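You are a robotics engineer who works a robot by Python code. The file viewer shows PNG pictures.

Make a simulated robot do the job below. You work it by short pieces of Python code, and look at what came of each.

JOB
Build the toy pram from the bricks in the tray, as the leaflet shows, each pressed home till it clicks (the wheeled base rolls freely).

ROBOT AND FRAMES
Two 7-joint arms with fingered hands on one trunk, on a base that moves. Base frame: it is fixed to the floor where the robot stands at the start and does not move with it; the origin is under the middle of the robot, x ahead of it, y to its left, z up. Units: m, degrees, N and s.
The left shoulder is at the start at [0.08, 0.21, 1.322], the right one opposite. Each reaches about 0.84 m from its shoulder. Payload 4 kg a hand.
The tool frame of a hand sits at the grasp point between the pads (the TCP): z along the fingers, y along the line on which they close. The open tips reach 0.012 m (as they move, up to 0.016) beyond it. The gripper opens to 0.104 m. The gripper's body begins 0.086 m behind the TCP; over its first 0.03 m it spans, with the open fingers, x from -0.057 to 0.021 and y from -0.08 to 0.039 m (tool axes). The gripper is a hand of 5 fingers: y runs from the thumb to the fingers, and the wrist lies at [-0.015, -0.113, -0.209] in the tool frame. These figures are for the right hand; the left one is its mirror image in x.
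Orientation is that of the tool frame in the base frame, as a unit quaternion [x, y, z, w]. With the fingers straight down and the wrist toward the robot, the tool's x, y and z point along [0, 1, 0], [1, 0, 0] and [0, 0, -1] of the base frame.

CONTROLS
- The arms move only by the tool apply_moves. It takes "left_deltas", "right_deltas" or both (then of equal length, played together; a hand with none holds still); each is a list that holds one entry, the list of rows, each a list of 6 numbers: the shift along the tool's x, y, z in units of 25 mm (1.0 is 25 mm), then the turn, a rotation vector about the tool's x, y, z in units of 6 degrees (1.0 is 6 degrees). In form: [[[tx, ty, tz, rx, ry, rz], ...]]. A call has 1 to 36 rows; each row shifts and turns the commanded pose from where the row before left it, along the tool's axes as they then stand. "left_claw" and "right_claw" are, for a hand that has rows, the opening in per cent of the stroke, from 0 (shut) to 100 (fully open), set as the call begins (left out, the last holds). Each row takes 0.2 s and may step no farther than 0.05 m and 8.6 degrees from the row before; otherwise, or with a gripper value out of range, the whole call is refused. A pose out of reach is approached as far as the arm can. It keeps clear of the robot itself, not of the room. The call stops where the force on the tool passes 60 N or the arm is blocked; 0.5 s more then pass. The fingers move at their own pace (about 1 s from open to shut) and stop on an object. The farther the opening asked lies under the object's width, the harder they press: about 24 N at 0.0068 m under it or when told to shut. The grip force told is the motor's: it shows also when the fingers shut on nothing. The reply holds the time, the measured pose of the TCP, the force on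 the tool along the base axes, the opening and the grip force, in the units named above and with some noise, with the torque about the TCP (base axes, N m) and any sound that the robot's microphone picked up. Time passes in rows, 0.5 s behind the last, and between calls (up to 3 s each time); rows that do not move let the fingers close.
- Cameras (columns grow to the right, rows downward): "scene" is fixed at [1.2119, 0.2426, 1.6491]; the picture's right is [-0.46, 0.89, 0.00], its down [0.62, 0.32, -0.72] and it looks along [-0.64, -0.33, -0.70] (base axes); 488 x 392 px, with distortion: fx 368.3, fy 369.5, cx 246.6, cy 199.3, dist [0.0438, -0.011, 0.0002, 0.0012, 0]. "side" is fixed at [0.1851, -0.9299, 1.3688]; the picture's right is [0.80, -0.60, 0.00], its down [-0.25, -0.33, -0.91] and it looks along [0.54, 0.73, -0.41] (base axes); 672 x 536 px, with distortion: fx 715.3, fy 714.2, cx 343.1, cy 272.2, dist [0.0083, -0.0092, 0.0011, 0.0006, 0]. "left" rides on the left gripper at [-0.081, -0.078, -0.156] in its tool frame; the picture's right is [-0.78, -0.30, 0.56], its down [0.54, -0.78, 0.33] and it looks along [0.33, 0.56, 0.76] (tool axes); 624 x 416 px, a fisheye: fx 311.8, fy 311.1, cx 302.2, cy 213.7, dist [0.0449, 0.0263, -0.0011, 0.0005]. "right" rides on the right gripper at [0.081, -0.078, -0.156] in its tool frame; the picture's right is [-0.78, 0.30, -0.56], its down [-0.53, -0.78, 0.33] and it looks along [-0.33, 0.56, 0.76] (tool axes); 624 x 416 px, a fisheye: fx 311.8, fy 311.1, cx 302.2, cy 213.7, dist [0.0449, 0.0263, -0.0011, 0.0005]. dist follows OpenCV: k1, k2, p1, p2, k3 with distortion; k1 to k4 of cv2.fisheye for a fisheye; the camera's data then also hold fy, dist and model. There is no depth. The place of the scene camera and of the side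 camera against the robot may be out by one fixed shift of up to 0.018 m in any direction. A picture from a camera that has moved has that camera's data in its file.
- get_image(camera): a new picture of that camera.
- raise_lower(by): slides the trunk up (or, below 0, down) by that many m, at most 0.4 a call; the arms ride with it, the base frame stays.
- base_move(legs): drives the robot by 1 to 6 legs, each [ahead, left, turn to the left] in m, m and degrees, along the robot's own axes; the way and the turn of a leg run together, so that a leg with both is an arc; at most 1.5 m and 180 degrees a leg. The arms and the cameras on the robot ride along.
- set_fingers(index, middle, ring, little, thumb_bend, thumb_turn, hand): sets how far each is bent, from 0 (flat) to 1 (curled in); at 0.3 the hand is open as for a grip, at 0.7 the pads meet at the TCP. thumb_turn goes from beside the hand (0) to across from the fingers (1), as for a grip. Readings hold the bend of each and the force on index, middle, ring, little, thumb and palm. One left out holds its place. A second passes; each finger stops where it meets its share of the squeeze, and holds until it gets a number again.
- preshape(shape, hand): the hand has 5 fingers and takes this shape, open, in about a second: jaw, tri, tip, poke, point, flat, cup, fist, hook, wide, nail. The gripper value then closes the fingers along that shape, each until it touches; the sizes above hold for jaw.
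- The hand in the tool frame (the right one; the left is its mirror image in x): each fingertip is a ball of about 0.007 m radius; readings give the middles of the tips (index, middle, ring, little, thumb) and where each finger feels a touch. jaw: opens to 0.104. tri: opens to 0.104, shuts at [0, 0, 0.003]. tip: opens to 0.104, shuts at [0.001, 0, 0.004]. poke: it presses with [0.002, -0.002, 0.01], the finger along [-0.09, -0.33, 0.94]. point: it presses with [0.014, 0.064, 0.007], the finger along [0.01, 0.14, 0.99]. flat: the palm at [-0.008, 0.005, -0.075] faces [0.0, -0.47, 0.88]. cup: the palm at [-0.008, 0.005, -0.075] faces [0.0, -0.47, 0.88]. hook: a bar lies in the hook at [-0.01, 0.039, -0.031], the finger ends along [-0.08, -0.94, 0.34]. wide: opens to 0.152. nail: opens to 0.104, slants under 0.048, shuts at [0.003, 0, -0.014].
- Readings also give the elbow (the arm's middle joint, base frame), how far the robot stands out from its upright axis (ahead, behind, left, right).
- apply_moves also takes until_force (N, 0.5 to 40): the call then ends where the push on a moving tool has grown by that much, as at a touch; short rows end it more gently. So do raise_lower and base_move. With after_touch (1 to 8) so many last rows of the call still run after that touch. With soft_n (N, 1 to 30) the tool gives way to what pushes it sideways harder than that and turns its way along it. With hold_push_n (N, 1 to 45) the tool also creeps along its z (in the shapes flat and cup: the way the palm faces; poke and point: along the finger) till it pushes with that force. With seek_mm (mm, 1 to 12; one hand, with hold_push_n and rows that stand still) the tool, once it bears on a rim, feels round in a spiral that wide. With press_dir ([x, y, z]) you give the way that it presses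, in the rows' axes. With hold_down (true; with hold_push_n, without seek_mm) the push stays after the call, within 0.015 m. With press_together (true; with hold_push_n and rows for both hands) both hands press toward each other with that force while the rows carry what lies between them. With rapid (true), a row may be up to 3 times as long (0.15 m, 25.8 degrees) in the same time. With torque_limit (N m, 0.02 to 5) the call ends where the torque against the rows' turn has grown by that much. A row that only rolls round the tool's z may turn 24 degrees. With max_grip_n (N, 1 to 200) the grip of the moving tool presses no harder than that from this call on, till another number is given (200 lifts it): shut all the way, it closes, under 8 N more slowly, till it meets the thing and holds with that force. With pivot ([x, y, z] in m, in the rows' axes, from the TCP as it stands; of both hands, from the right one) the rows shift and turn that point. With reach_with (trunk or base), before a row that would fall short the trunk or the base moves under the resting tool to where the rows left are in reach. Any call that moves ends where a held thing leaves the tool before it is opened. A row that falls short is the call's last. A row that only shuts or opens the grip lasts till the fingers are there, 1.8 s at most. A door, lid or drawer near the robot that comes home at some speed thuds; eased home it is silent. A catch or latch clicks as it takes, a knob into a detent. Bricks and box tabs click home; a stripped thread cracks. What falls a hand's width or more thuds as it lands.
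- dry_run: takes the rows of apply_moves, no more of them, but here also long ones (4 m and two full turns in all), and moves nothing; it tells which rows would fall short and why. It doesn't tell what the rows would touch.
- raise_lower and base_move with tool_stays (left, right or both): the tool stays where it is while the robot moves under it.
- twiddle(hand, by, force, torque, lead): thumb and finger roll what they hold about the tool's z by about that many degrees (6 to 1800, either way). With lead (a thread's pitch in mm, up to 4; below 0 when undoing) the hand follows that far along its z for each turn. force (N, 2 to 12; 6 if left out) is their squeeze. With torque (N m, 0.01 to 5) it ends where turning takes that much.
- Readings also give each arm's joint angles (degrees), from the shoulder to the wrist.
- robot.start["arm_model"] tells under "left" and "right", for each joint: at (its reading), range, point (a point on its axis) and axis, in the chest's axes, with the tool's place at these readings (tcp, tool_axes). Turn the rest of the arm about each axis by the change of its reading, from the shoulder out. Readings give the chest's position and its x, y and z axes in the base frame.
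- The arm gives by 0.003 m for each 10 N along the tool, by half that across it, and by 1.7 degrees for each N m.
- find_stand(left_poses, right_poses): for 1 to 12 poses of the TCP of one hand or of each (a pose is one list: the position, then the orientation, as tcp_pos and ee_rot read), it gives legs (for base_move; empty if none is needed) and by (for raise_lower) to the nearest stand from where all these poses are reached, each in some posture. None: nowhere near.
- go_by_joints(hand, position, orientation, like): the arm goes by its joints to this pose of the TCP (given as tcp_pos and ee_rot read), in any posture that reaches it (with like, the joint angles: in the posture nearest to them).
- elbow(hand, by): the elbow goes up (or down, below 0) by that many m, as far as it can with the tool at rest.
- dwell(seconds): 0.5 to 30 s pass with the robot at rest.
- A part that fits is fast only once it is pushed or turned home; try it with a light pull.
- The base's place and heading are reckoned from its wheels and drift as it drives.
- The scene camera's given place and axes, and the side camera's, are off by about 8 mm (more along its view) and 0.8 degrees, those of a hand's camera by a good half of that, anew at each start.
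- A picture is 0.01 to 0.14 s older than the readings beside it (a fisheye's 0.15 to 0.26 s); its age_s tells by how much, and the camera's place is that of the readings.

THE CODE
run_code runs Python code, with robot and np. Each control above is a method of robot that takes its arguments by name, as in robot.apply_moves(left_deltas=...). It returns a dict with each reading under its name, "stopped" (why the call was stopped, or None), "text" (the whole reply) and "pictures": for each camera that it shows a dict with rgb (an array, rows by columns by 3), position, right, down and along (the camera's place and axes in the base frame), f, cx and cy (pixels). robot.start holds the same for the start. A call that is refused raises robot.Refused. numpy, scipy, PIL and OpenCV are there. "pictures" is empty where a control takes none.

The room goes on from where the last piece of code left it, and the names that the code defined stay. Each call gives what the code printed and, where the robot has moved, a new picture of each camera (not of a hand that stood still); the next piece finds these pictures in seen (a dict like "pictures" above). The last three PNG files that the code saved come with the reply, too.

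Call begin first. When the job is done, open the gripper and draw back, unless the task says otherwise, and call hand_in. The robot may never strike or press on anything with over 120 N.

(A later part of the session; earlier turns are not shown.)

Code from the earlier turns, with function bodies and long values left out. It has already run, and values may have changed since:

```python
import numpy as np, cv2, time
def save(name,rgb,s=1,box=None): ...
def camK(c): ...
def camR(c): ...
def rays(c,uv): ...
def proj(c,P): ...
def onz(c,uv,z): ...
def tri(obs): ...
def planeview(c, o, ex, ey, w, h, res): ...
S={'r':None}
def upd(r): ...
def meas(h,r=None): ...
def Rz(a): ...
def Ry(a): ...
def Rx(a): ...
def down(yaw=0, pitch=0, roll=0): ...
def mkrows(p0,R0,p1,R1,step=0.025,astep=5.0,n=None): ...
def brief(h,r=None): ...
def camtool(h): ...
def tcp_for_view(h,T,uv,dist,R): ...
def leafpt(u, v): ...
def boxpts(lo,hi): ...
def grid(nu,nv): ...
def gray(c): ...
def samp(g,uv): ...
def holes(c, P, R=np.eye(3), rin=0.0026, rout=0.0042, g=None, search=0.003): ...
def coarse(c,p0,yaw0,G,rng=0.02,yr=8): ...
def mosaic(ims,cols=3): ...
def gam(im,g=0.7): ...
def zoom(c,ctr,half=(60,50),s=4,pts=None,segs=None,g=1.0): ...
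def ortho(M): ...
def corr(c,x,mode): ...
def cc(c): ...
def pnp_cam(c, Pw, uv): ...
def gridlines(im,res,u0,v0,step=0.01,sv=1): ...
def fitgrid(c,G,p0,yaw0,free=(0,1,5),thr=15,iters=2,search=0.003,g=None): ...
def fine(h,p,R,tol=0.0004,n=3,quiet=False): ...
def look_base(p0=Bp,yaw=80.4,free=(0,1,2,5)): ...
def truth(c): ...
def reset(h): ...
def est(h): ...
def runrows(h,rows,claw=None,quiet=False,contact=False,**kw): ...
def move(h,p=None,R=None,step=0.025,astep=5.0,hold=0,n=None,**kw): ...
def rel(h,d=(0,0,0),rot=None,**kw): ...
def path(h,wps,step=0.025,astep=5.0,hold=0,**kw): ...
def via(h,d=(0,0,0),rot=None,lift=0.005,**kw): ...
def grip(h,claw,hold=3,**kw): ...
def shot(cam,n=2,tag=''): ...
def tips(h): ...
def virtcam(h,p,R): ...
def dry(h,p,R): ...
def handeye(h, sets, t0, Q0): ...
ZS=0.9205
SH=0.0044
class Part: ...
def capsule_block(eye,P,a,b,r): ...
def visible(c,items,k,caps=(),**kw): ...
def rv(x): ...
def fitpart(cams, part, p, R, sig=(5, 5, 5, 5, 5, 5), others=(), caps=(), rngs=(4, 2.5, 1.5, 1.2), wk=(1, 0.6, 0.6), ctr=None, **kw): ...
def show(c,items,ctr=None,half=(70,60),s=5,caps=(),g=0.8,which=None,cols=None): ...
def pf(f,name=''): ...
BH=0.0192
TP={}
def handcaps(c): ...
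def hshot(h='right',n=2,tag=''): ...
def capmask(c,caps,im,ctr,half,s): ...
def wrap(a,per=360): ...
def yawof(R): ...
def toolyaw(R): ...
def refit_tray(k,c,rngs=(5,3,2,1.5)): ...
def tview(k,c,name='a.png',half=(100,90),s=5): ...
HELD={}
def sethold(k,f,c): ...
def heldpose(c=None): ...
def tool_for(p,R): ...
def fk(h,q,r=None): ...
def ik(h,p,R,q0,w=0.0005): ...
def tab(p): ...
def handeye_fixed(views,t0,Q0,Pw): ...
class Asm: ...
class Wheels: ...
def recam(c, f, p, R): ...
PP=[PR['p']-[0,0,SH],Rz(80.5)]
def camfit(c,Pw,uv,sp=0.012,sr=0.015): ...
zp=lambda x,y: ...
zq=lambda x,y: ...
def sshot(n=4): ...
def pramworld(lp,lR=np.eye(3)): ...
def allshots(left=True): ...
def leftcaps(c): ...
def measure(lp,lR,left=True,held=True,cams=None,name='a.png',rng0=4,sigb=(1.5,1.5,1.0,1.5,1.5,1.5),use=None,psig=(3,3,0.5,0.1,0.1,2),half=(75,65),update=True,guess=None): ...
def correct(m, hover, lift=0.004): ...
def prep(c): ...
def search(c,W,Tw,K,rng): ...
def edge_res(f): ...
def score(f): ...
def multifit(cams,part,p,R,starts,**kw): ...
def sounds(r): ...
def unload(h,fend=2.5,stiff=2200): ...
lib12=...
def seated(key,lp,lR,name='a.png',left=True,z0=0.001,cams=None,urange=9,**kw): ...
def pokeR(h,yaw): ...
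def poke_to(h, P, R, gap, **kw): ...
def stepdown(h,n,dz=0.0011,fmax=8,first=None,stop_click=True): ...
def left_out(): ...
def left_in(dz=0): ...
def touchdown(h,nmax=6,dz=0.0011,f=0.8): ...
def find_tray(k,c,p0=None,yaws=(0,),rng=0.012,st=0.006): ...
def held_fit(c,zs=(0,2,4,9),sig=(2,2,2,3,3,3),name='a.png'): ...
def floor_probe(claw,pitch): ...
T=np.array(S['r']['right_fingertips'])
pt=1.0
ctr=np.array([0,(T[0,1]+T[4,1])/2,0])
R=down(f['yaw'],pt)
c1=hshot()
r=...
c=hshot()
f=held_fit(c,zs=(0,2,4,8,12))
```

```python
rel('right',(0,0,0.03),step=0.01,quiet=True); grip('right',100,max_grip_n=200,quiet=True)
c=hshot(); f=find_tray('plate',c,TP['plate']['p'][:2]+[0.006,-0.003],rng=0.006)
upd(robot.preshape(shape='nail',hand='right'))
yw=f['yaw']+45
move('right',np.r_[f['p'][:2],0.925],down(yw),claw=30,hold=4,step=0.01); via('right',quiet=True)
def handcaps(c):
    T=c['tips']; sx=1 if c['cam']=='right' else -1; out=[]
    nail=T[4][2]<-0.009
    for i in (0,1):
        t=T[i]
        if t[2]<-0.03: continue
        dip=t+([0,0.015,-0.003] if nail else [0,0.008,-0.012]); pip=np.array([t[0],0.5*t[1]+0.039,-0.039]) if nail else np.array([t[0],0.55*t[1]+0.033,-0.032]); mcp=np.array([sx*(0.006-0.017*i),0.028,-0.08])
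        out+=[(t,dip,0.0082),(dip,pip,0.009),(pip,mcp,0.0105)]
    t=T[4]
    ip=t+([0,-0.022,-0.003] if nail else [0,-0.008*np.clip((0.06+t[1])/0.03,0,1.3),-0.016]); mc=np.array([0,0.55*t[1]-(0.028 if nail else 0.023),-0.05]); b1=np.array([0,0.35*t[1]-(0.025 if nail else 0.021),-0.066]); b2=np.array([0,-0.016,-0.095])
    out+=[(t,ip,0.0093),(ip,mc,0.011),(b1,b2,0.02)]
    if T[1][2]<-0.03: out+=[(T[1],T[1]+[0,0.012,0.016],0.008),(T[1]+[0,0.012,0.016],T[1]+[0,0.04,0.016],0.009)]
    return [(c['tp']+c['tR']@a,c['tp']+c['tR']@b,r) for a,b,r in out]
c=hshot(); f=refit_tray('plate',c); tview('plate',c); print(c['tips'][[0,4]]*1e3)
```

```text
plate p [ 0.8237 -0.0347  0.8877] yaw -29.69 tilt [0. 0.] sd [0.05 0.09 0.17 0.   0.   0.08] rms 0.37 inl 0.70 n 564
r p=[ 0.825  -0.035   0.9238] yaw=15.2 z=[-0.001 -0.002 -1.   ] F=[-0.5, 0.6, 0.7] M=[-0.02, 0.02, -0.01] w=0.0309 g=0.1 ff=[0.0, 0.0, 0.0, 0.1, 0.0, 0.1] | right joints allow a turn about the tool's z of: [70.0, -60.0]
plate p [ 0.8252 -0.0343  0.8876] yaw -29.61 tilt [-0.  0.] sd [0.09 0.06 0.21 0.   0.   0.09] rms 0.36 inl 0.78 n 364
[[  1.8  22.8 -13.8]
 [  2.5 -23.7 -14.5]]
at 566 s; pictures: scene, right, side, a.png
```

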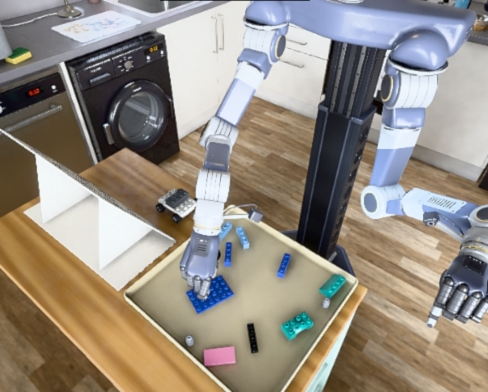

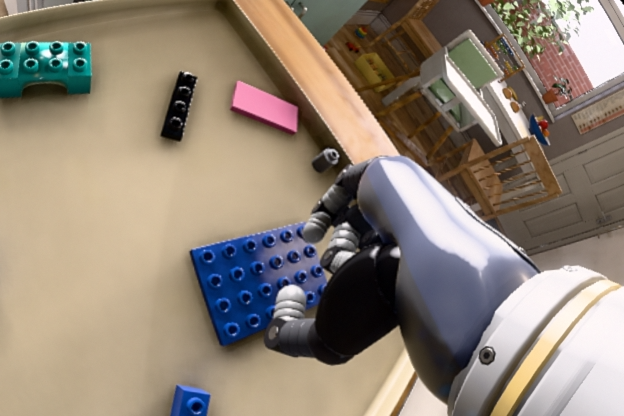

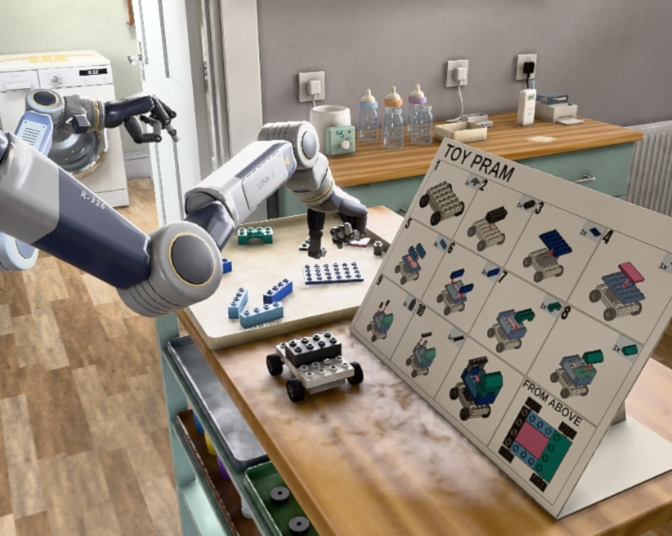

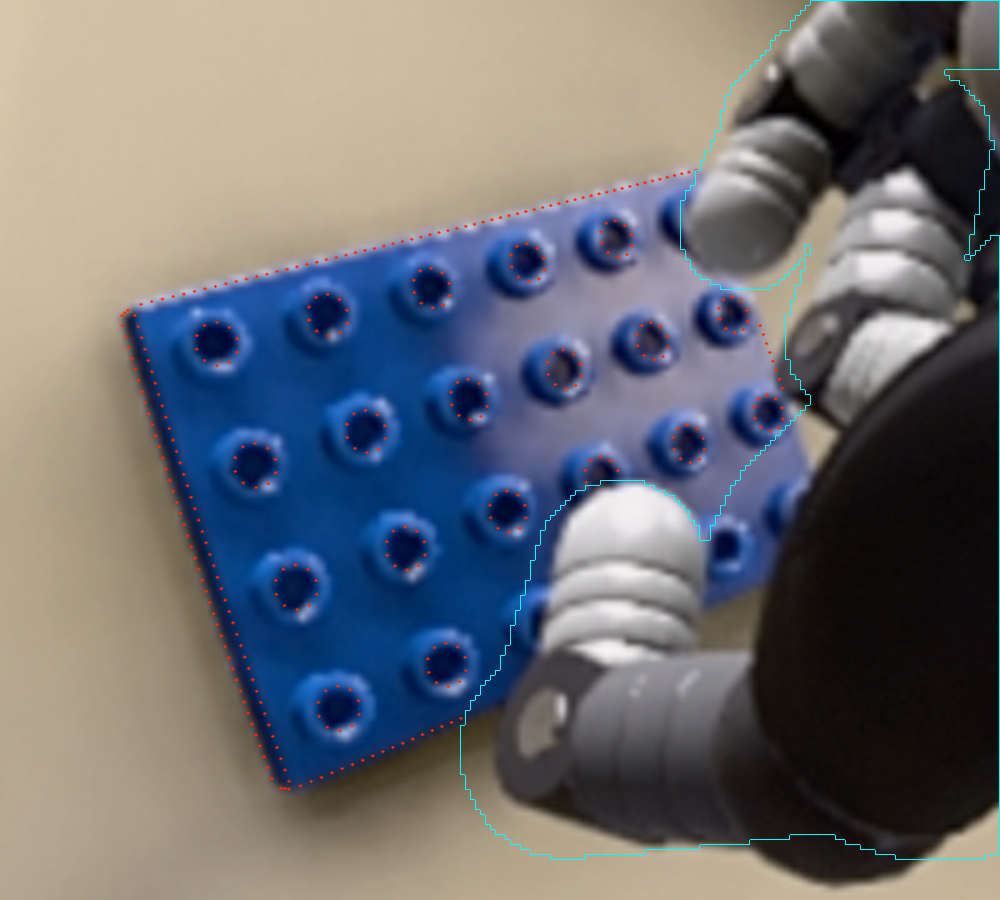

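```python
f=TP['plate']; R=down(f['yaw']+45); T=np.array(S['r']['right_fingertips']); ctr=np.r_[(T[0,:2]+T[4,:2])/2,0]
move('right',np.r_[f['p'][:2],0.901]-R@ctr,R,step=0.006,until_force=2); via('right',quiet=True)
c=hshot(); f=refit_tray('plate',c,(3,2,1.5)); R=down(f['yaw']+45)
move('right',np.r_[f['p'][:2],0.8945]-R@ctr,R,step=0.003,until_force=2)
for k in range(8):
    r=rel('right',(0,0,-0.0011),hold=2,quiet=True); print(est('right')[0][2].round(4),r['right_tcp_pos'],r['right_mean force'],r['right_finger forces'],r.get('right_touch'),np.array(r['right_fingertips'])[[0,4]].tolist())
    if r['right_mean force'][2]>2.2: break
c=hshot(); f=refit_tray('plate',c,(3,2,1.5)); cs=sshot()
print('plate in tool',c['tR'].T@(f['p']-c['tp']))
save('a.png',mosaic([zoom(c,proj(c,f['p'])[0],(80,70),5,g=0.8),zoom(cs,proj(cs,f['p'])[0],(40,35),10,g=0.8)],2))
```

```text
r p=[ 0.8256 -0.0372  0.9016] yaw=15.7 z=[ 0.006  0.001 -1.   ] F=[0.3, 0.3, 0.5] M=[0.01, -0.01, 0.02] w=0.0309 g=0.0 ff=[0.0, 0.0, 0.0, 0.0, 0.1, 0.0] | right joints allow a turn about the tool's z of: [70.0, -60.0]
plate p [ 0.8244 -0.0351  0.8874] yaw -29.66 tilt [0. 0.] sd [0.1  0.06 0.21 0.   0.   0.1 ] rms 0.37 inl 0.72 n 301
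r p=[ 0.8253 -0.0371  0.8956] yaw=15.7 z=[ 0.004 -0.001 -1.   ] F=[-0.9, 0.4, -0.2] M=[0.01, -0.01, 0.0] w=0.0309 g=0.1 ff=[0.0, 0.0, 0.0, 0.0, 0.0, 0.1] | right joints allow a turn about the tool's z of: [70.0, -50.0]
0.8937 [0.8258, -0.0374, 0.894] [0.01, 0.02, -0.11] [0.1, 0.0, 0.1, 0.0, 0.0, 0.1] None [[0.0018, 0.0228, -0.0138], [0.0025, -0.0237, -0.0145]]
0.8926 [0.825, -0.0374, 0.8927] [0.11, -0.21, 0.01] [0.0, 0.0, 0.0, 0.0, 0.1, 0.0] None [[0.0018, 0.0228, -0.0138], [0.0025, -0.0237, -0.0145]]
0.8915 [0.8262, -0.037, 0.8917] [-0.04, 0.26, 0.18] [0.0, 0.0, 0.0, 0.0, 0.0, 0.0] None [[0.0018, 0.0228, -0.0138], [0.0025, -0.0237, -0.0145]]
0.8906 [0.8266, -0.0368, 0.8913] [-0.44, 0.03, 1.15] [0.4, 0.0, 0.1, 0.0, 1.0, 0.0] [[0.0022, 0.0295, -0.0078], None, None, None, [0.0008, -0.0308, -0.0087]] [[0.0018, 0.0228, -0.0138], [0.0025, -0.0237, -0.0145]]
0.8895 [0.8265, -0.0366, 0.8914] [0.58, 0.23, 3.1] [0.3, 0.1, 0.0, 0.1, 3.1, 0.0] [[0.0021, 0.0283, -0.0085], None, None, None, [0.0006, -0.031, -0.0089]] [[0.0018, 0.0228, -0.0138], [0.0025, -0.0237, -0.0145]]
plate p [ 0.8258 -0.0355  0.8879] yaw -29.84 tilt [0. 0.] sd [0.11 0.06 0.22 0.   0.   0.1 ] rms 0.34 inl 0.77 n 275
plate in tool [ 0.0014 -0.0004  0.0035]
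at 575 s; pictures: scene, right, side, a.png
```

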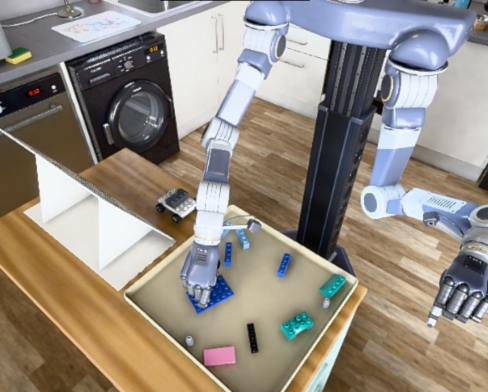

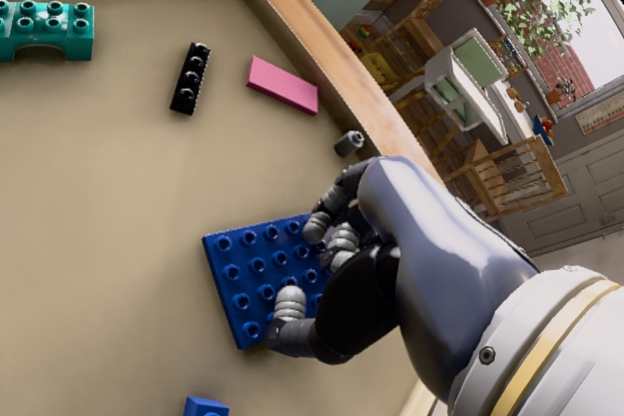

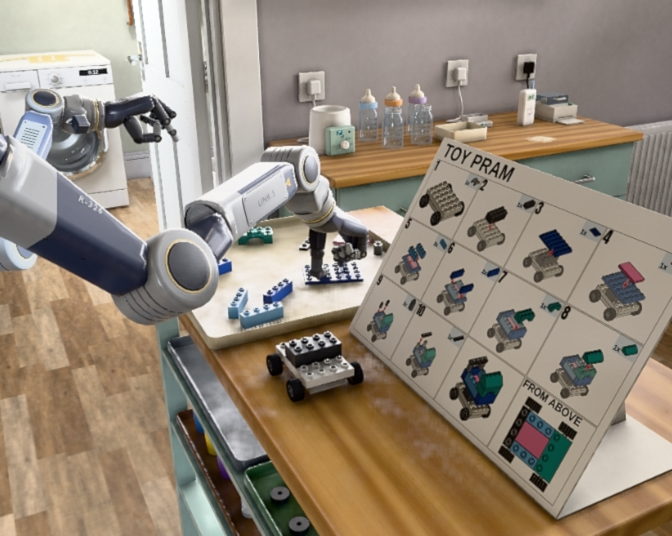

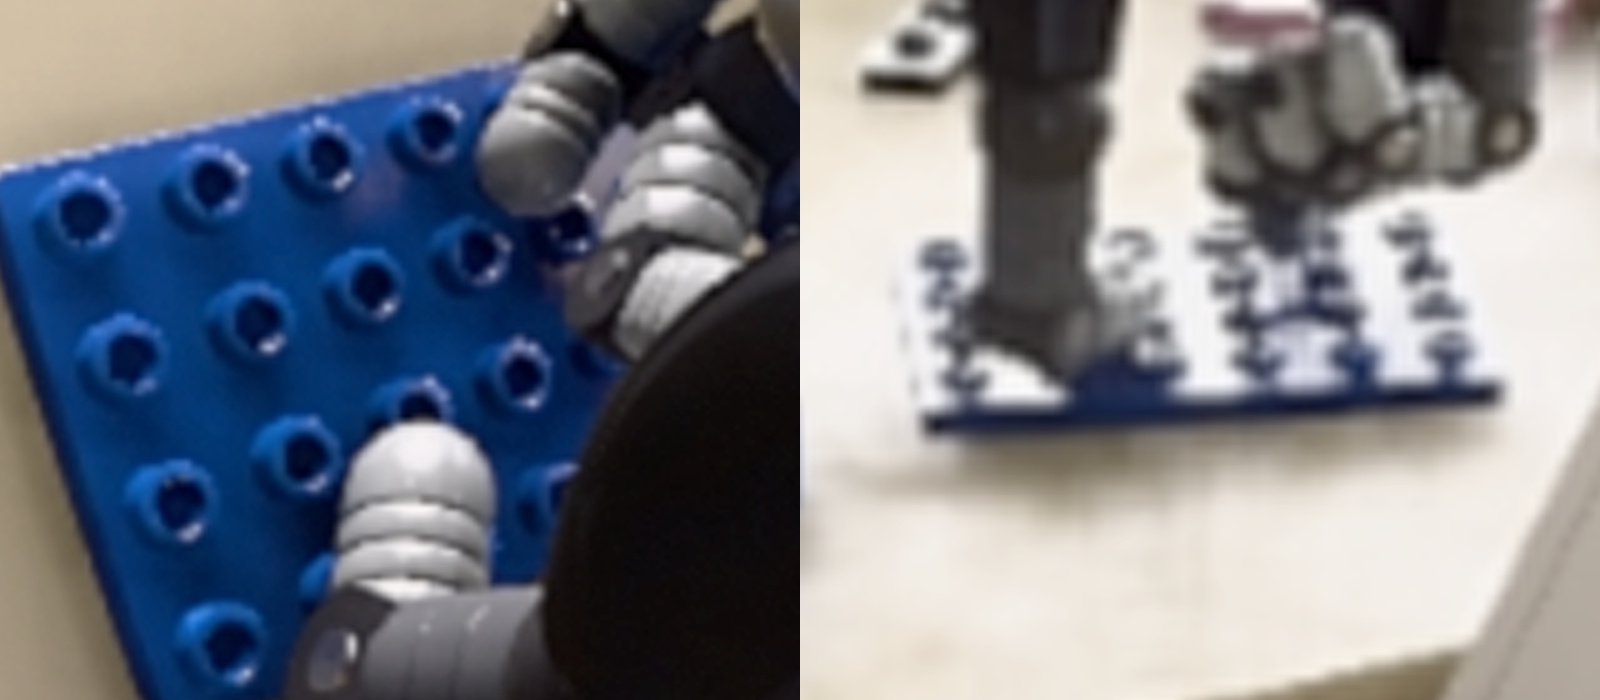

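```python
r=grip('right',0,hold=5,max_grip_n=5); print(r.get('right_touch'),np.array(r['right_fingertips'])[[0,4]].tolist())
c1=hshot(); f=refit_tray('plate',c1,(3,2,1.5)); sethold('plate',f,c1)
for k in range(3):
    r=rel('right',(0,0,0.002),hold=1); print(r.get('right_touch'),np.array(r['right_fingertips'])[[0,4]].tolist())
    if r['stopped']: break
if not r['stopped']: r=rel('right',(0,0,0.008),step=0.004,hold=1)
c=hshot(); f=held_fit(c,zs=(0,2,4,8,12))
```

```text
r p=[ 0.826  -0.0368  0.8913] yaw=15.3 z=[ 0.004 -0.001 -1.   ] F=[-1.2, 0.3, 3.9] M=[-0.04, 0.08, -0.03] w=0.0258 g=4.9 ff=[5.4, 0.0, 0.1, 0.0, 7.1, 0.0] | right joints allow a turn about the tool's z of: [70.0, -50.0]
[[0.0009, 0.0159, -0.0067], None, None, None, [0.001, -0.02, -0.0086]] [[0.0013, 0.0194, -0.0134], [0.0015, -0.0216, -0.0144]]
plate p [ 0.826  -0.0353  0.8878] yaw -29.55 tilt [0. 0.] sd [0.11 0.06 0.22 0.   0.   0.1 ] rms 0.36 inl 0.75 n 282
held plate t [1.42 0.33 3.49] long axis [-0.705   0.7092  0.0042] up [-0.002  0.004 -1.   ]
r p=[ 0.8262 -0.0366  0.8914] yaw=15.1 z=[ 0.003 -0.002 -1.   ] F=[0.2, -0.4, 1.4] M=[0.0, 0.09, -0.02] w=0.0257 g=5.1 ff=[4.8, 0.0, 0.0, 0.0, 5.7, 0.0] | right joints allow a turn about the tool's z of: [70.0, -50.0]
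[[0.0013, 0.0152, -0.0074], None, None, None, [0.0012, -0.0183, -0.0079]] [[0.0013, 0.0194, -0.0134], [0.0015, -0.0216, -0.0144]]
r p=[ 0.8247 -0.0377  0.8938] yaw=15.2 z=[ 0.002 -0.001 -1.   ] F=[-0.1, 0.1, 0.0] M=[0.0, 0.0, 0.0] w=0.0255 g=5.1 ff=[4.8, 0.1, 0.0, 0.1, 4.7, 0.1] | right joints allow a turn about the tool's z of: [70.0, -50.0]
[[0.0013, 0.0162, -0.0065], None, None, None, [0.0015, -0.0162, -0.0078]] [[0.0013, 0.0194, -0.0134], [0.0014, -0.0223, -0.0132]]
r p=[ 0.8268 -0.0358  0.8962] yaw=15.2 z=[ 0.002 -0.001 -1.   ] F=[0.2, -0.4, -0.4] M=[0.0, 0.0, 0.03] w=0.0255 g=4.5 ff=[4.8, 0.0, 0.0, 0.0, 4.7, 0.2] | right joints allow a turn about the tool's z of: [70.0, -60.0]
[[0.0013, 0.0161, -0.0072], None, None, None, [0.0015, -0.0163, -0.0075]] [[0.0013, 0.0194, -0.0134], [0.0014, -0.0223, -0.0132]]
r p=[ 0.8252 -0.0373  0.9016] yaw=15.2 z=[ 0.001  0.002 -1.   ] F=[-0.2, -0.7, 0.1] M=[0.0, 0.01, -0.01] w=0.0255 g=5.0 ff=[4.8, 0.1, 0.0, 0.0, 4.6, 0.0] | right joints allow a turn about the tool's z of: [70.0, -60.0]
 p [ 0.8256 -0.0358  0.9002] yaw -29.37 tilt [-1.06  1.8 ] sd [0.16 0.08 0.32 0.45 0.36 0.13] rms 0.29 inl 0.80 n 281
[127. 127. 127. 127. 126.  86.  53.]
in tool [1.2 0.2 3.1] touch [[0.0007, 0.0166, -0.0075], None, None, None, [0.0007, -0.0169, -0.0065]] tips [[1.3, 19.4, -13.4], [-8.5, -2.9, -57.4], [1.4, -22.3, -13.2]]
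at 580 s; pictures: scene, right, side, a.png
```

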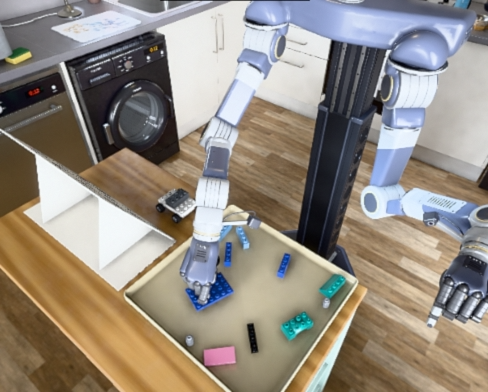

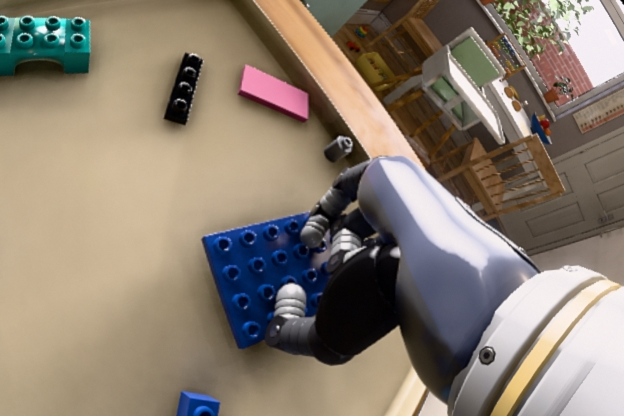

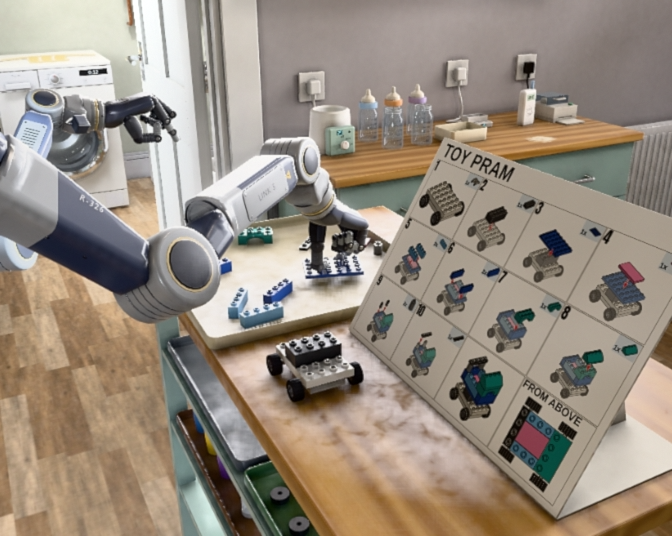

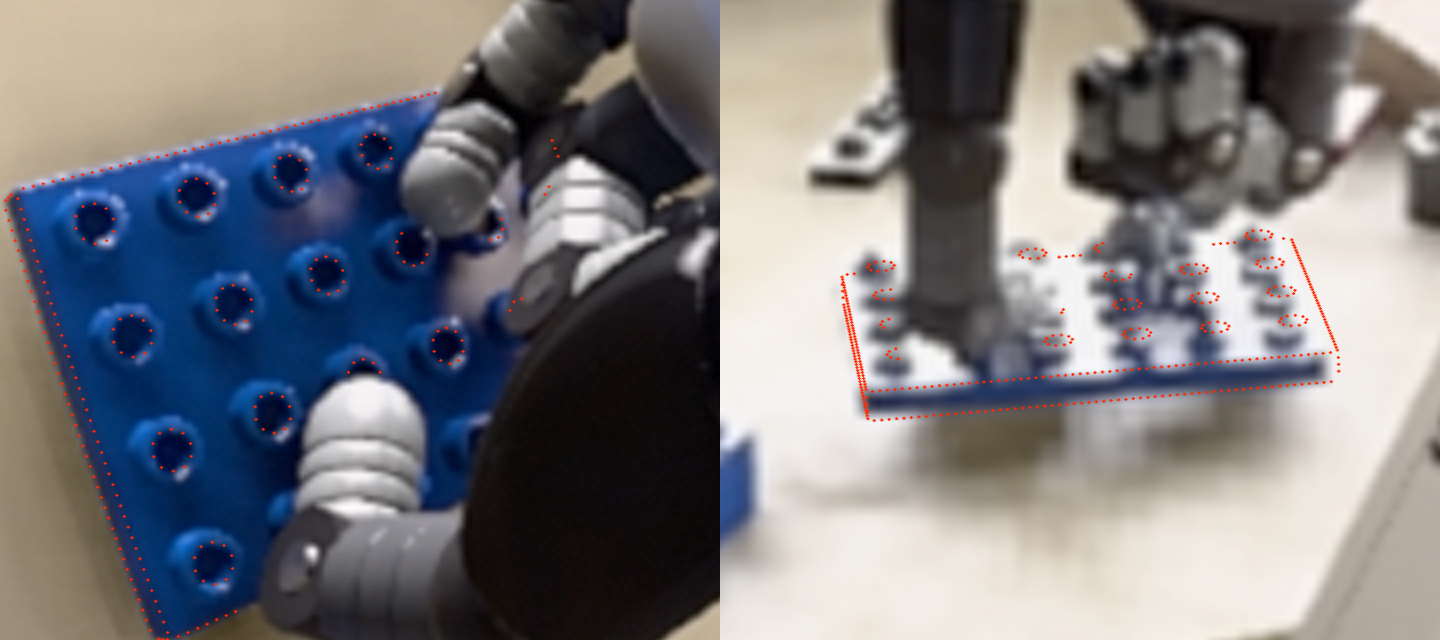

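```python
sethold('plate',f,c)
r=upd(robot.dwell(seconds=5)); brief('right')
c=hshot(); f=held_fit(c,zs=(0,2))
t=c['tR'].T@(f['p']-c['tp'])
if abs(t[2]-HELD['t'][2])<0.0008 and r['right_grasp_force']>3:
    sethold('plate',f,c)
    r=upd(robot.raise_lower(by=0.07)); reset('right'); reset('left'); brief('right'); print(r['trunk travel left (down, up)'])
    TGT=(np.array([0,0,BH]),Rz(180))
    bp,bR=pramworld(TGT[0]+[0,0,0.025],TGT[1]); print(yawof(bR),yawof(heldpose()[1]))
    Rt=down(yawof(bR)+45.2); pt_=bp-Rt@HELD['t']
    print(pt_,toolyaw(Rt),dry('right',pt_,Rt))
    path('right',[([0.72,-0.13,0.972],down(-10)),(pt_,Rt)],step=0.012,astep=3)
    print(S['r']['right_elbow'],S['r']['right_joint angles'])
    c=hshot(); f=held_fit(c,zs=(0,2))
```

```text
held plate t [1.2  0.21 3.13] long axis [-0.7034  0.7101 -0.0293] up [ 0.0342 -0.0073 -0.9994]
r p=[ 0.8252 -0.0374  0.9015] yaw=15.2 z=[ 0.002 -0.001 -1.   ] F=[0.1, -0.2, -0.7] M=[0.01, 0.01, 0.01] w=0.0255 g=4.7 ff=[4.8, 0.1, 0.1, 0.0, 4.7, 0.0]
 p [ 0.8256 -0.0358  0.9002] yaw -29.38 tilt [-1.06  1.97] sd [0.17 0.08 0.32 0.45 0.37 0.13] rms 0.29 inl 0.81 n 281
[126. 125. 127. 126.]
in tool [1.2 0.2 3.1] touch [[0.0015, 0.0153, -0.0076], None, None, None, [0.0011, -0.0166, -0.0076]] tips [[1.3, 19.4, -13.4], [-8.5, -2.9, -57.4], [1.4, -22.3, -13.2]]
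held plate t [1.19 0.2  3.08] long axis [-0.7036  0.71   -0.0309] up [ 0.0371 -0.0067 -0.9993]
r p=[ 0.8251 -0.0368  0.9721] yaw=15.2 z=[ 0.002 -0.001 -1.   ] F=[-0.8, -0.9, 0.1] M=[-0.04, 0.01, -0.01] w=0.0255 g=4.9 ff=[4.8, 0.0, 0.0, 0.0, 4.7, 0.1]
[-0.697, 0.143]
-99.56794105129896 -29.535710552445767
[ 0.6211 -0.2721  0.9634] -54.367941051298956 every row is in reach
r p=[ 0.6219 -0.2739  0.9635] yaw=-54.3 z=[-0.006  0.004 -1.   ] F=[1.0, -0.1, 1.1] M=[0.0, -0.01, 0.01] w=0.0252 g=4.8 ff=[4.3, 0.1, 0.0, 0.0, 4.8, 0.0] | right joints allow a turn about the tool's z of: [30.0, -250.0]
[0.2868, -0.2445, 1.0299] [17.5, 16.2, -34.7, 101.9, -22.9, -96.3, 55.7]
 p [ 0.624  -0.272   0.9591] yaw -99.46 tilt [-0.19 -1.88] sd [0.08 0.15 0.28 0.3  0.39 0.11] rms 0.24 inl 0.85 n 290
[156. 156. 156. 156.]
in tool [2.6 0.7 4.3] touch [[0.0015, 0.0157, -0.0075], None, None, None, [0.0018, -0.0176, -0.0075]] tips [[2.8, 20.1, -12.3], [-8.5, -2.9, -57.4], [2.8, -21.6, -15.2]]
at 594 s; pictures: scene, right, left, side, a.png
```

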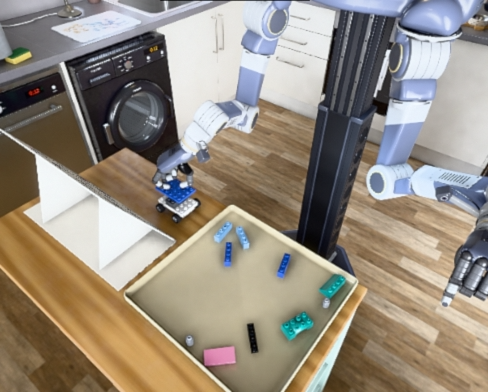

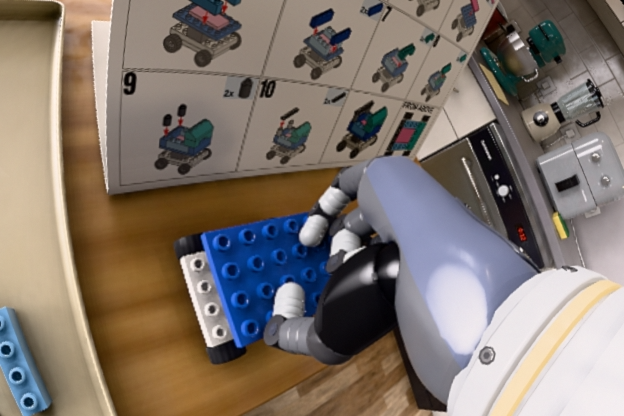

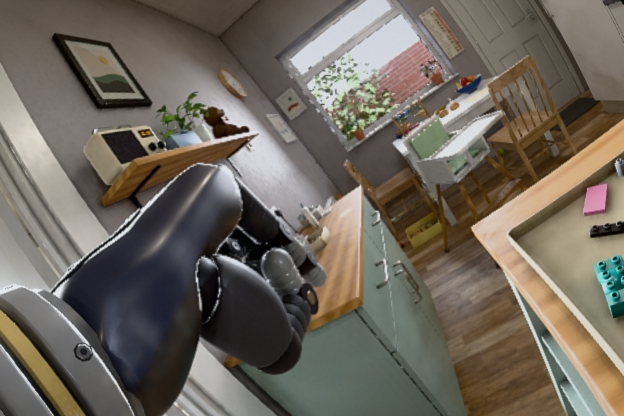

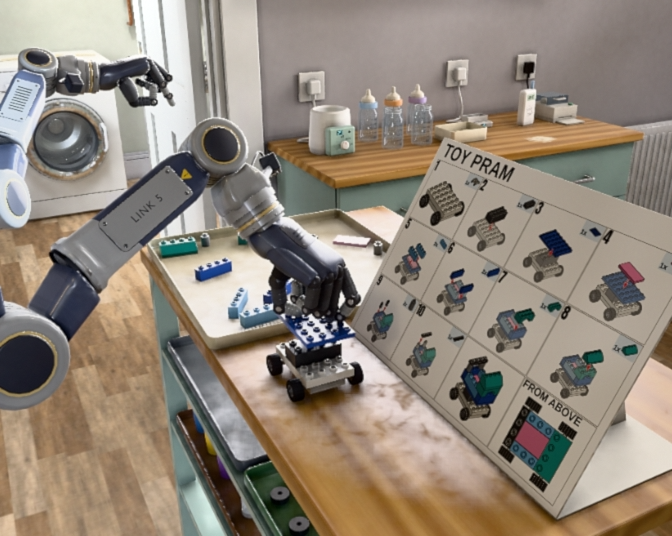

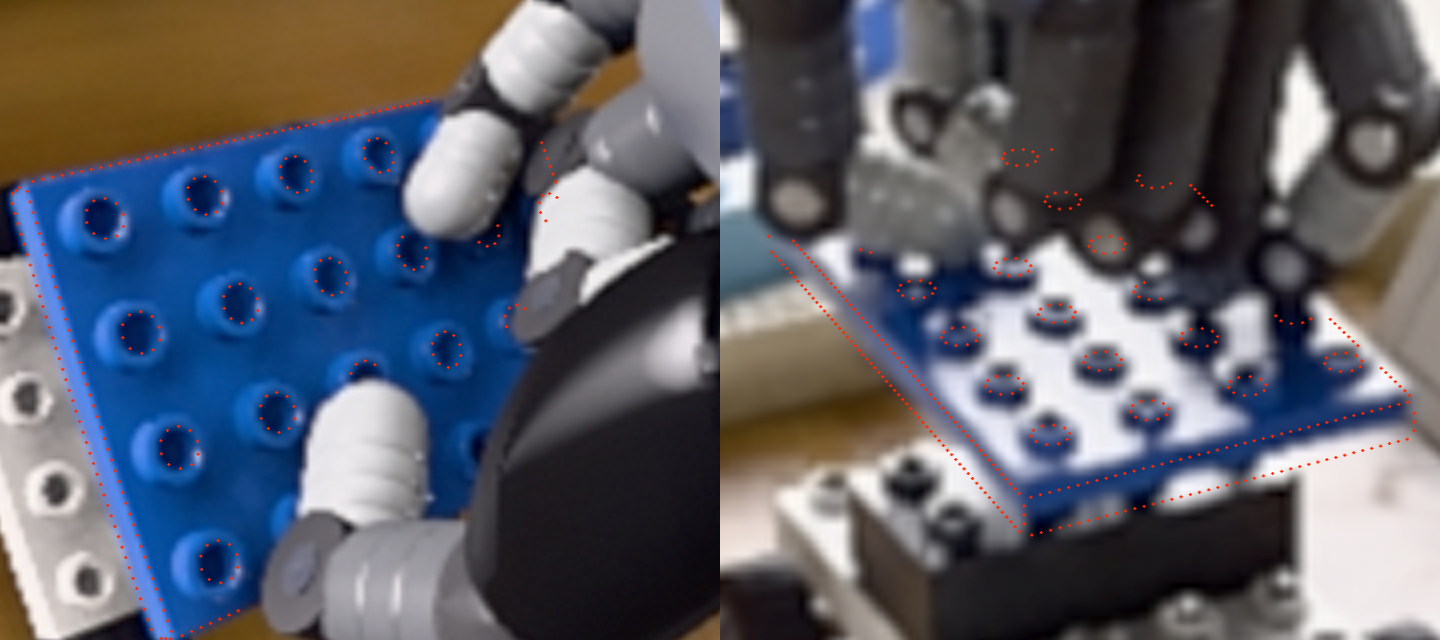

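```python
sethold('plate',f,c)
m=measure(*TGT,left=False)
bp,bR=pramworld(TGT[0]+[0,0,0.010],TGT[1])
correct(m,0.010)
m=measure(*TGT,left=False,name='b.png')
```

```text
held plate t [2.61 0.66 4.32] long axis [-0.7086  0.7049  0.0312] up [-0.0229  0.0213 -0.9995]
   right pram dx [-0.35  0.11 -0.13  0.03 -0.01 -0.26] rms 0.30 inl 0.73 n 156
   side pram dx [ 0.52  0.28 -0.26  0.06  0.01 -0.28] rms 0.25 inl 0.92 n 473
pram moved [0.25 0.17 0.61] yaw 80.85 tilt [ 0.11 -0.12]
   scores [219. 236. 327. 327. 327.] [2.7, 1.8, 0.1, 0.1, 0.0]
   right brick [-0.34 -2.03 24.62] [ 0.59 -0.39 -0.31] sd [0.06 0.09 0.09] rms 0.27 inl 0.82 n 284
   side brick [-0.13 -1.94 24.69] [ 0.47 -0.29 -0.46] sd [0.19 0.32 0.22] rms 0.25 inl 0.92 n 378
BRICK off (u,v,z) mm [-0.32 -1.98 24.7 ] rot [ 0.52 -0.31 -0.37] sd [0.05 0.1  0.1  0.17 0.18 0.08] rms 0.27 inl 0.87
   right pram dx [-0.36  0.03 -0.35  0.04 -0.02 -0.19] rms 0.30 inl 0.73 n 136
   side pram dx [ 0.65  0.41 -0.39 -0.    0.02 -0.32] rms 0.27 inl 0.90 n 404
pram moved [-0.68  0.16  0.82] yaw 80.80 tilt [ 0.09 -0.06]
   scores [331. 331. 331. 331. 331.] [0.1, 0.1, 0.0, 0.0, 0.0]
   right brick [-0.09 -0.06 10.13] [0.52 0.29 0.48] sd [0.06 0.09 0.1 ] rms 0.28 inl 0.78 n 282
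   side brick [ 0.09 -0.02 10.21] [0.3  0.34 0.22] sd [0.18 0.32 0.21] rms 0.21 inl 0.93 n 373
BRICK off (u,v,z) mm [-0.07  0.   10.22] rot [0.41 0.34 0.38] sd [0.05 0.1  0.1  0.17 0.18 0.08] rms 0.25 inl 0.86
at 596 s; pictures: scene, right, side, a.png, b.png
```

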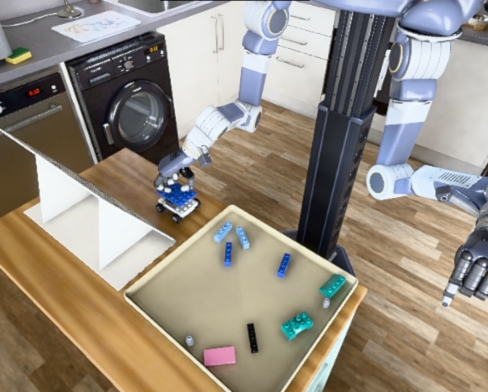

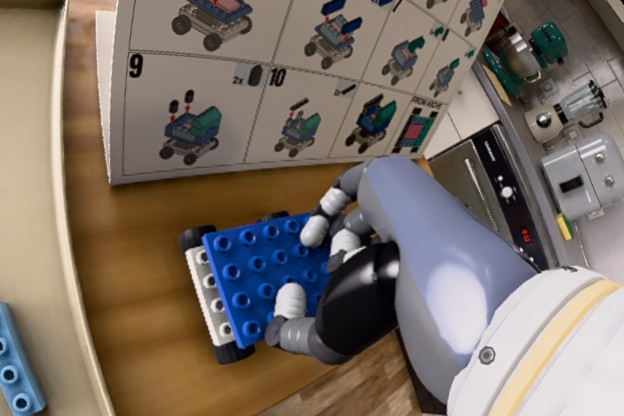

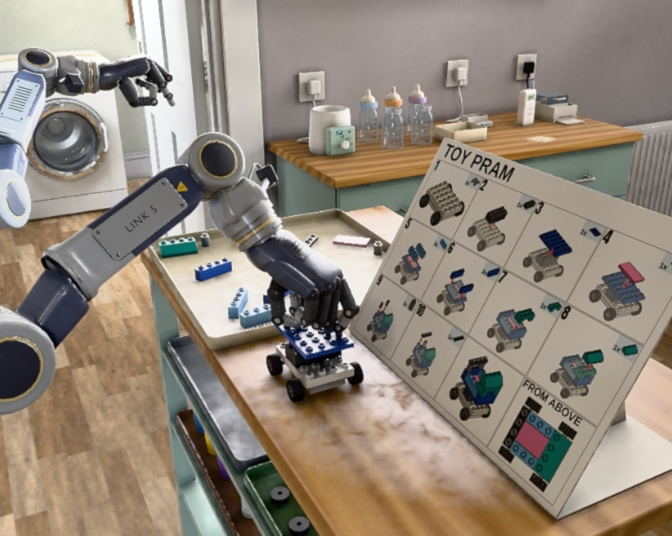

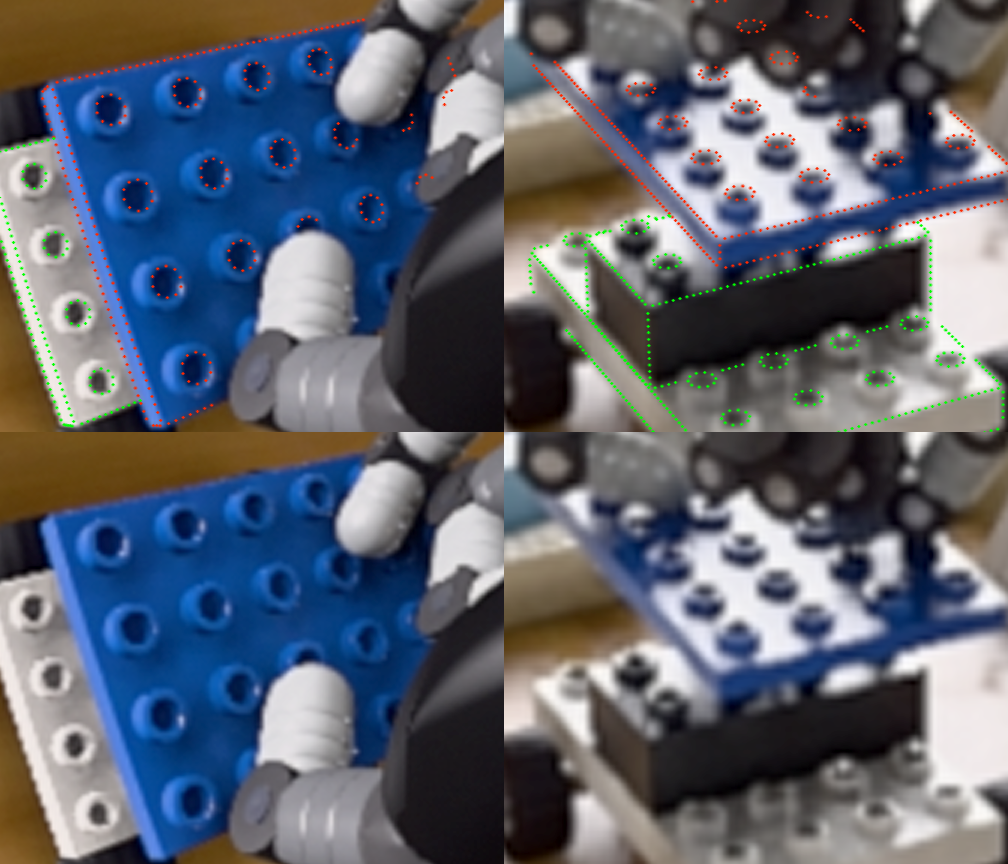

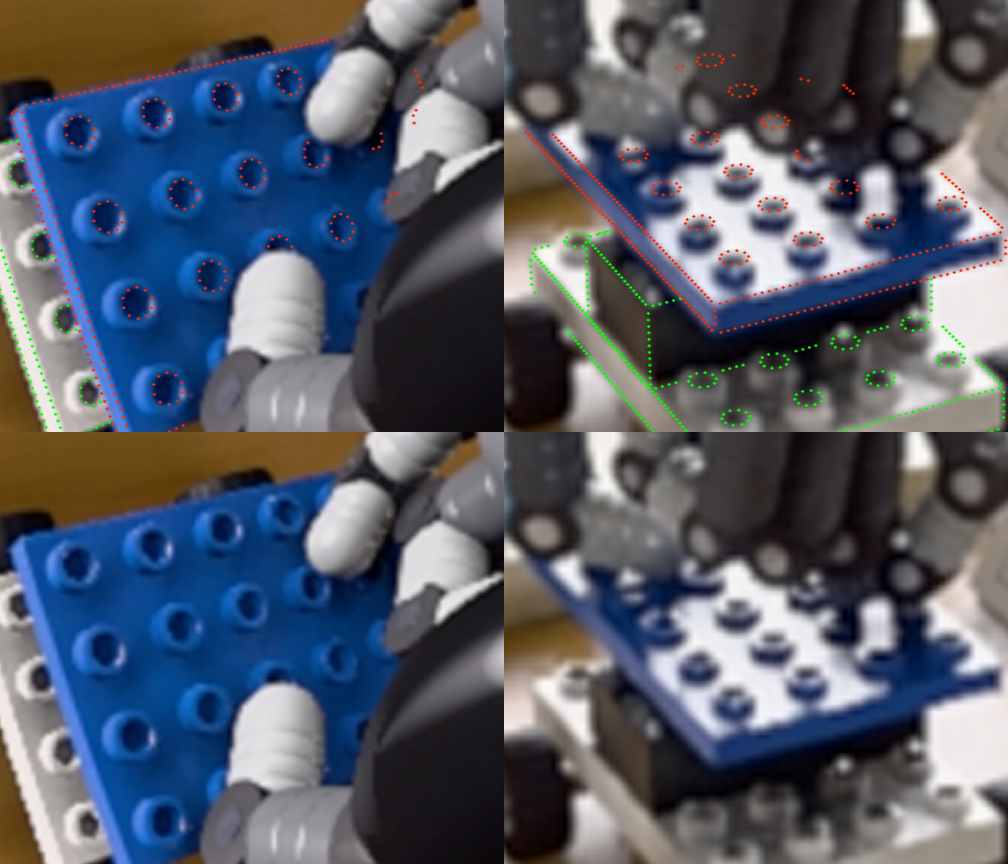

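```python
r=stepdown('right',12,first=0.004,fmax=5)
print(r.get('right_touch'))
m=measure(*TGT,left=False)
```

```text
down 4.0 p [0.6215, -0.271, 0.9449] F [-0.09 -0.26 -0.03] ff [5.9, 0.0, 6.2] tip [  1.8  19.3 -13.4] []
down 5.1 p [0.6218, -0.271, 0.9445] F [ 0.36  0.02 -0.13] ff [5.8, 0.0, 6.3] tip [  1.8  19.3 -13.4] []
down 6.2 p [0.621, -0.2725, 0.9422] F [ 0.05 -0.12 -0.36] ff [5.9, 0.1, 6.2] tip [  1.8  19.3 -13.4] []
down 7.3 p [0.6213, -0.2715, 0.9419] F [-0.99  0.1   1.73] ff [6.1, 0.1, 6.6] tip [  1.8  19.3 -13.4] []
down 8.4 p [0.6215, -0.2714, 0.9415] F [0.65 0.11 2.56] ff [6.8, 0.1, 6.6] tip [  1.9  20.2 -13.4] []
down 9.5 p [0.6208, -0.2728, 0.9412] F [ 1.03 -0.03  4.57] ff [7.4, 0.0, 7.8] tip [  1.9  20.2 -13.4] []
down 10.6 p [0.6198, -0.2714, 0.9413] F [ 0.2  -0.31  6.89] ff [8.2, 0.0, 9.2] tip [  1.9  20.2 -13.4] []
[[0.0014, 0.0179, -0.0081], None, None, None, [0.0007, -0.0199, -0.0076]]
   right pram dx [-0.28 -0.14 -0.47 -0.03  0.01  0.03] rms 0.23 inl 0.87 n 100
   side pram dx [ 0.38  0.38 -0.26 -0.01 -0.02 -0.11] rms 0.26 inl 0.86 n 385
pram moved [-1.74  0.6   2.34] yaw 81.07 tilt [0.03 0.03]
   scores [226. 302. 302. 302. 301.] [4.4, 0.0, 0.0, 0.1, 0.1]
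   right brick [ 2.78 -0.15  1.69] [0.42 0.76 0.03] sd [0.06 0.09 0.1 ] rms 0.27 inl 0.84 n 284
   side brick [ 2.72 -0.69  1.75] [0.2  0.81 0.27] sd [0.18 0.32 0.22] rms 0.25 inl 0.88 n 371
BRICK off (u,v,z) mm [ 2.8  -0.26  1.76] rot [0.43 0.81 0.21] sd [0.05 0.1  0.1  0.18 0.2  0.09] rms 0.30 inl 0.82
at 602 s; pictures: scene, right, side, a.png
```

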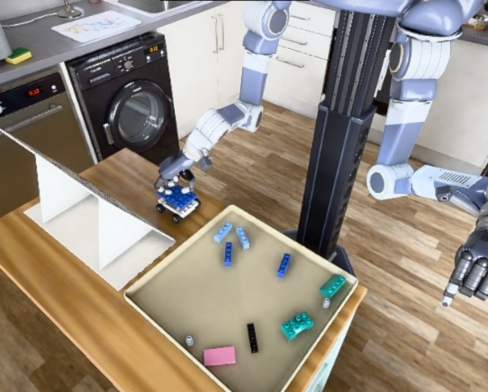

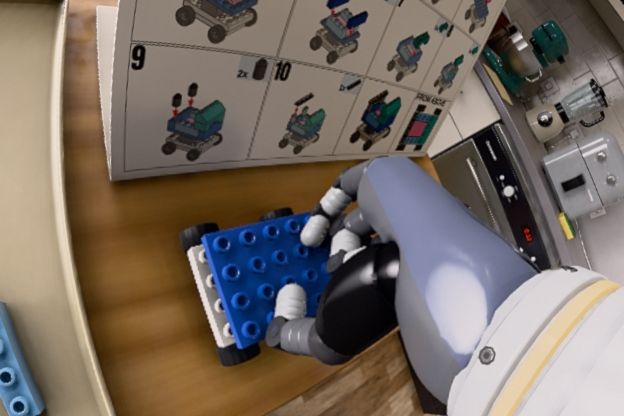

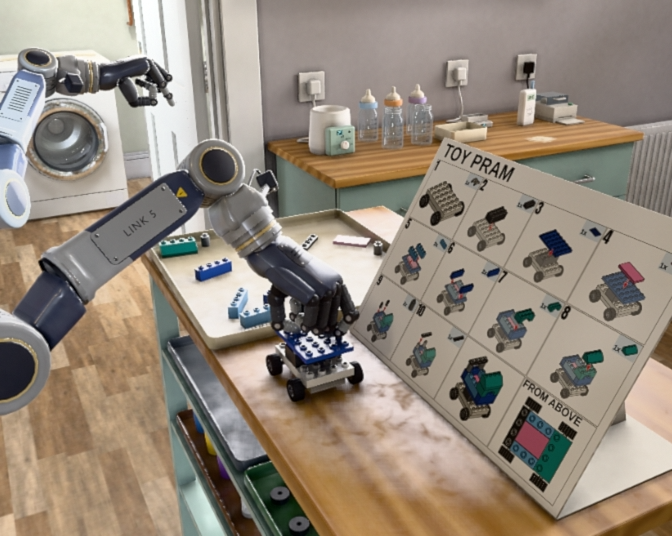

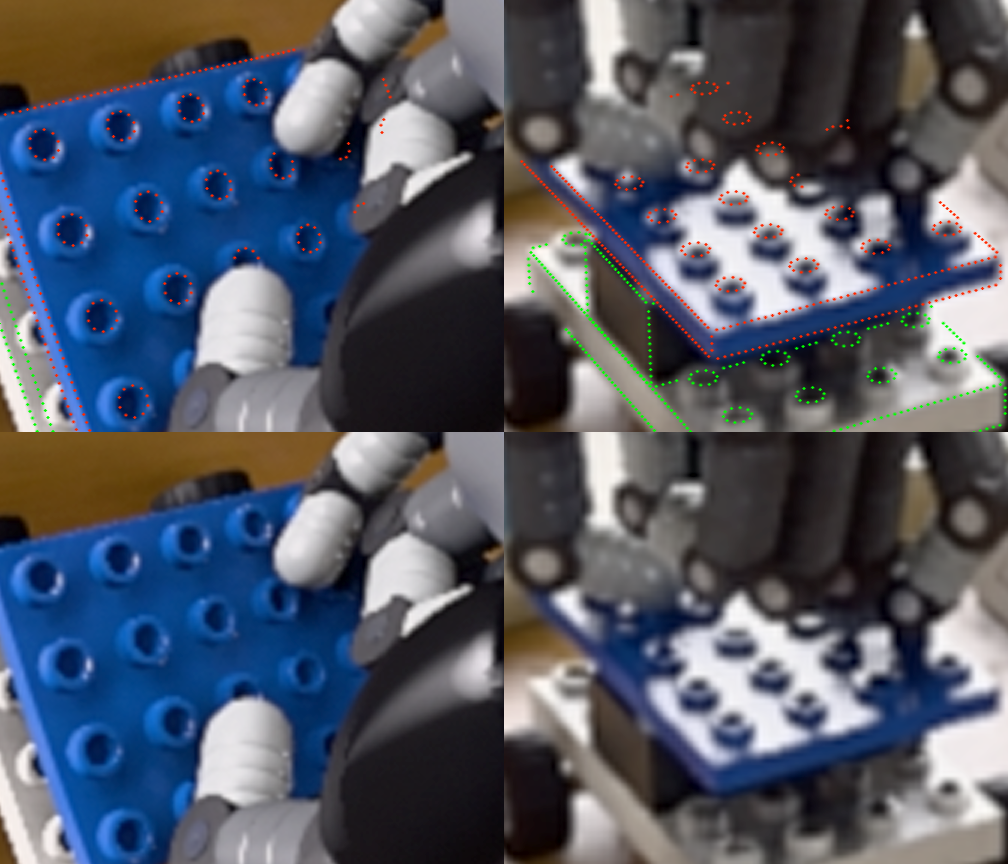

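```python
ZP=ZS-SH+0.0005; PP[0][2]=ZP
lib12=lib12.replace("psig=(3,3,0.5,0.1,0.1,2)","psig=(3,3,0.03,0.03,0.03,2)")
open('lib12.py','w').write(lib12); exec(lib12)
PP[0]=PP[0]+PP[1][:,0]*0.002
m=measure(*TGT,left=False,cams=m['raw'])
```

```text
right pram dx [-0.95  0.25 -0.04  0.05 -0.03 -0.21] rms 0.33 inl 0.68 n 116
   side pram dx [ 0.6   0.12 -0.2   0.06  0.01 -0.36] rms 0.26 inl 0.86 n 390
pram moved [ 0.77 -0.85  0.  ] yaw 81.61 tilt [ 0.01 -0.01]
   scores [279. 322. 322. 322. 322.] [0.7, 0.1, 0.0, 0.0, 0.0]
   right brick [-0.41  0.01  3.32] [-0.3   1.27 -0.24] sd [0.06 0.09 0.1 ] rms 0.28 inl 0.82 n 283
   side brick [-0.21  0.09  3.4 ] [-0.47  1.34 -0.45] sd [0.18 0.31 0.21] rms 0.23 inl 0.90 n 372
BRICK off (u,v,z) mm [-0.39  0.07  3.41] rot [-0.4   1.34 -0.32] sd [0.05 0.1  0.1  0.17 0.19 0.08] rms 0.26 inl 0.86
at 602 s; pictures: a.png
```

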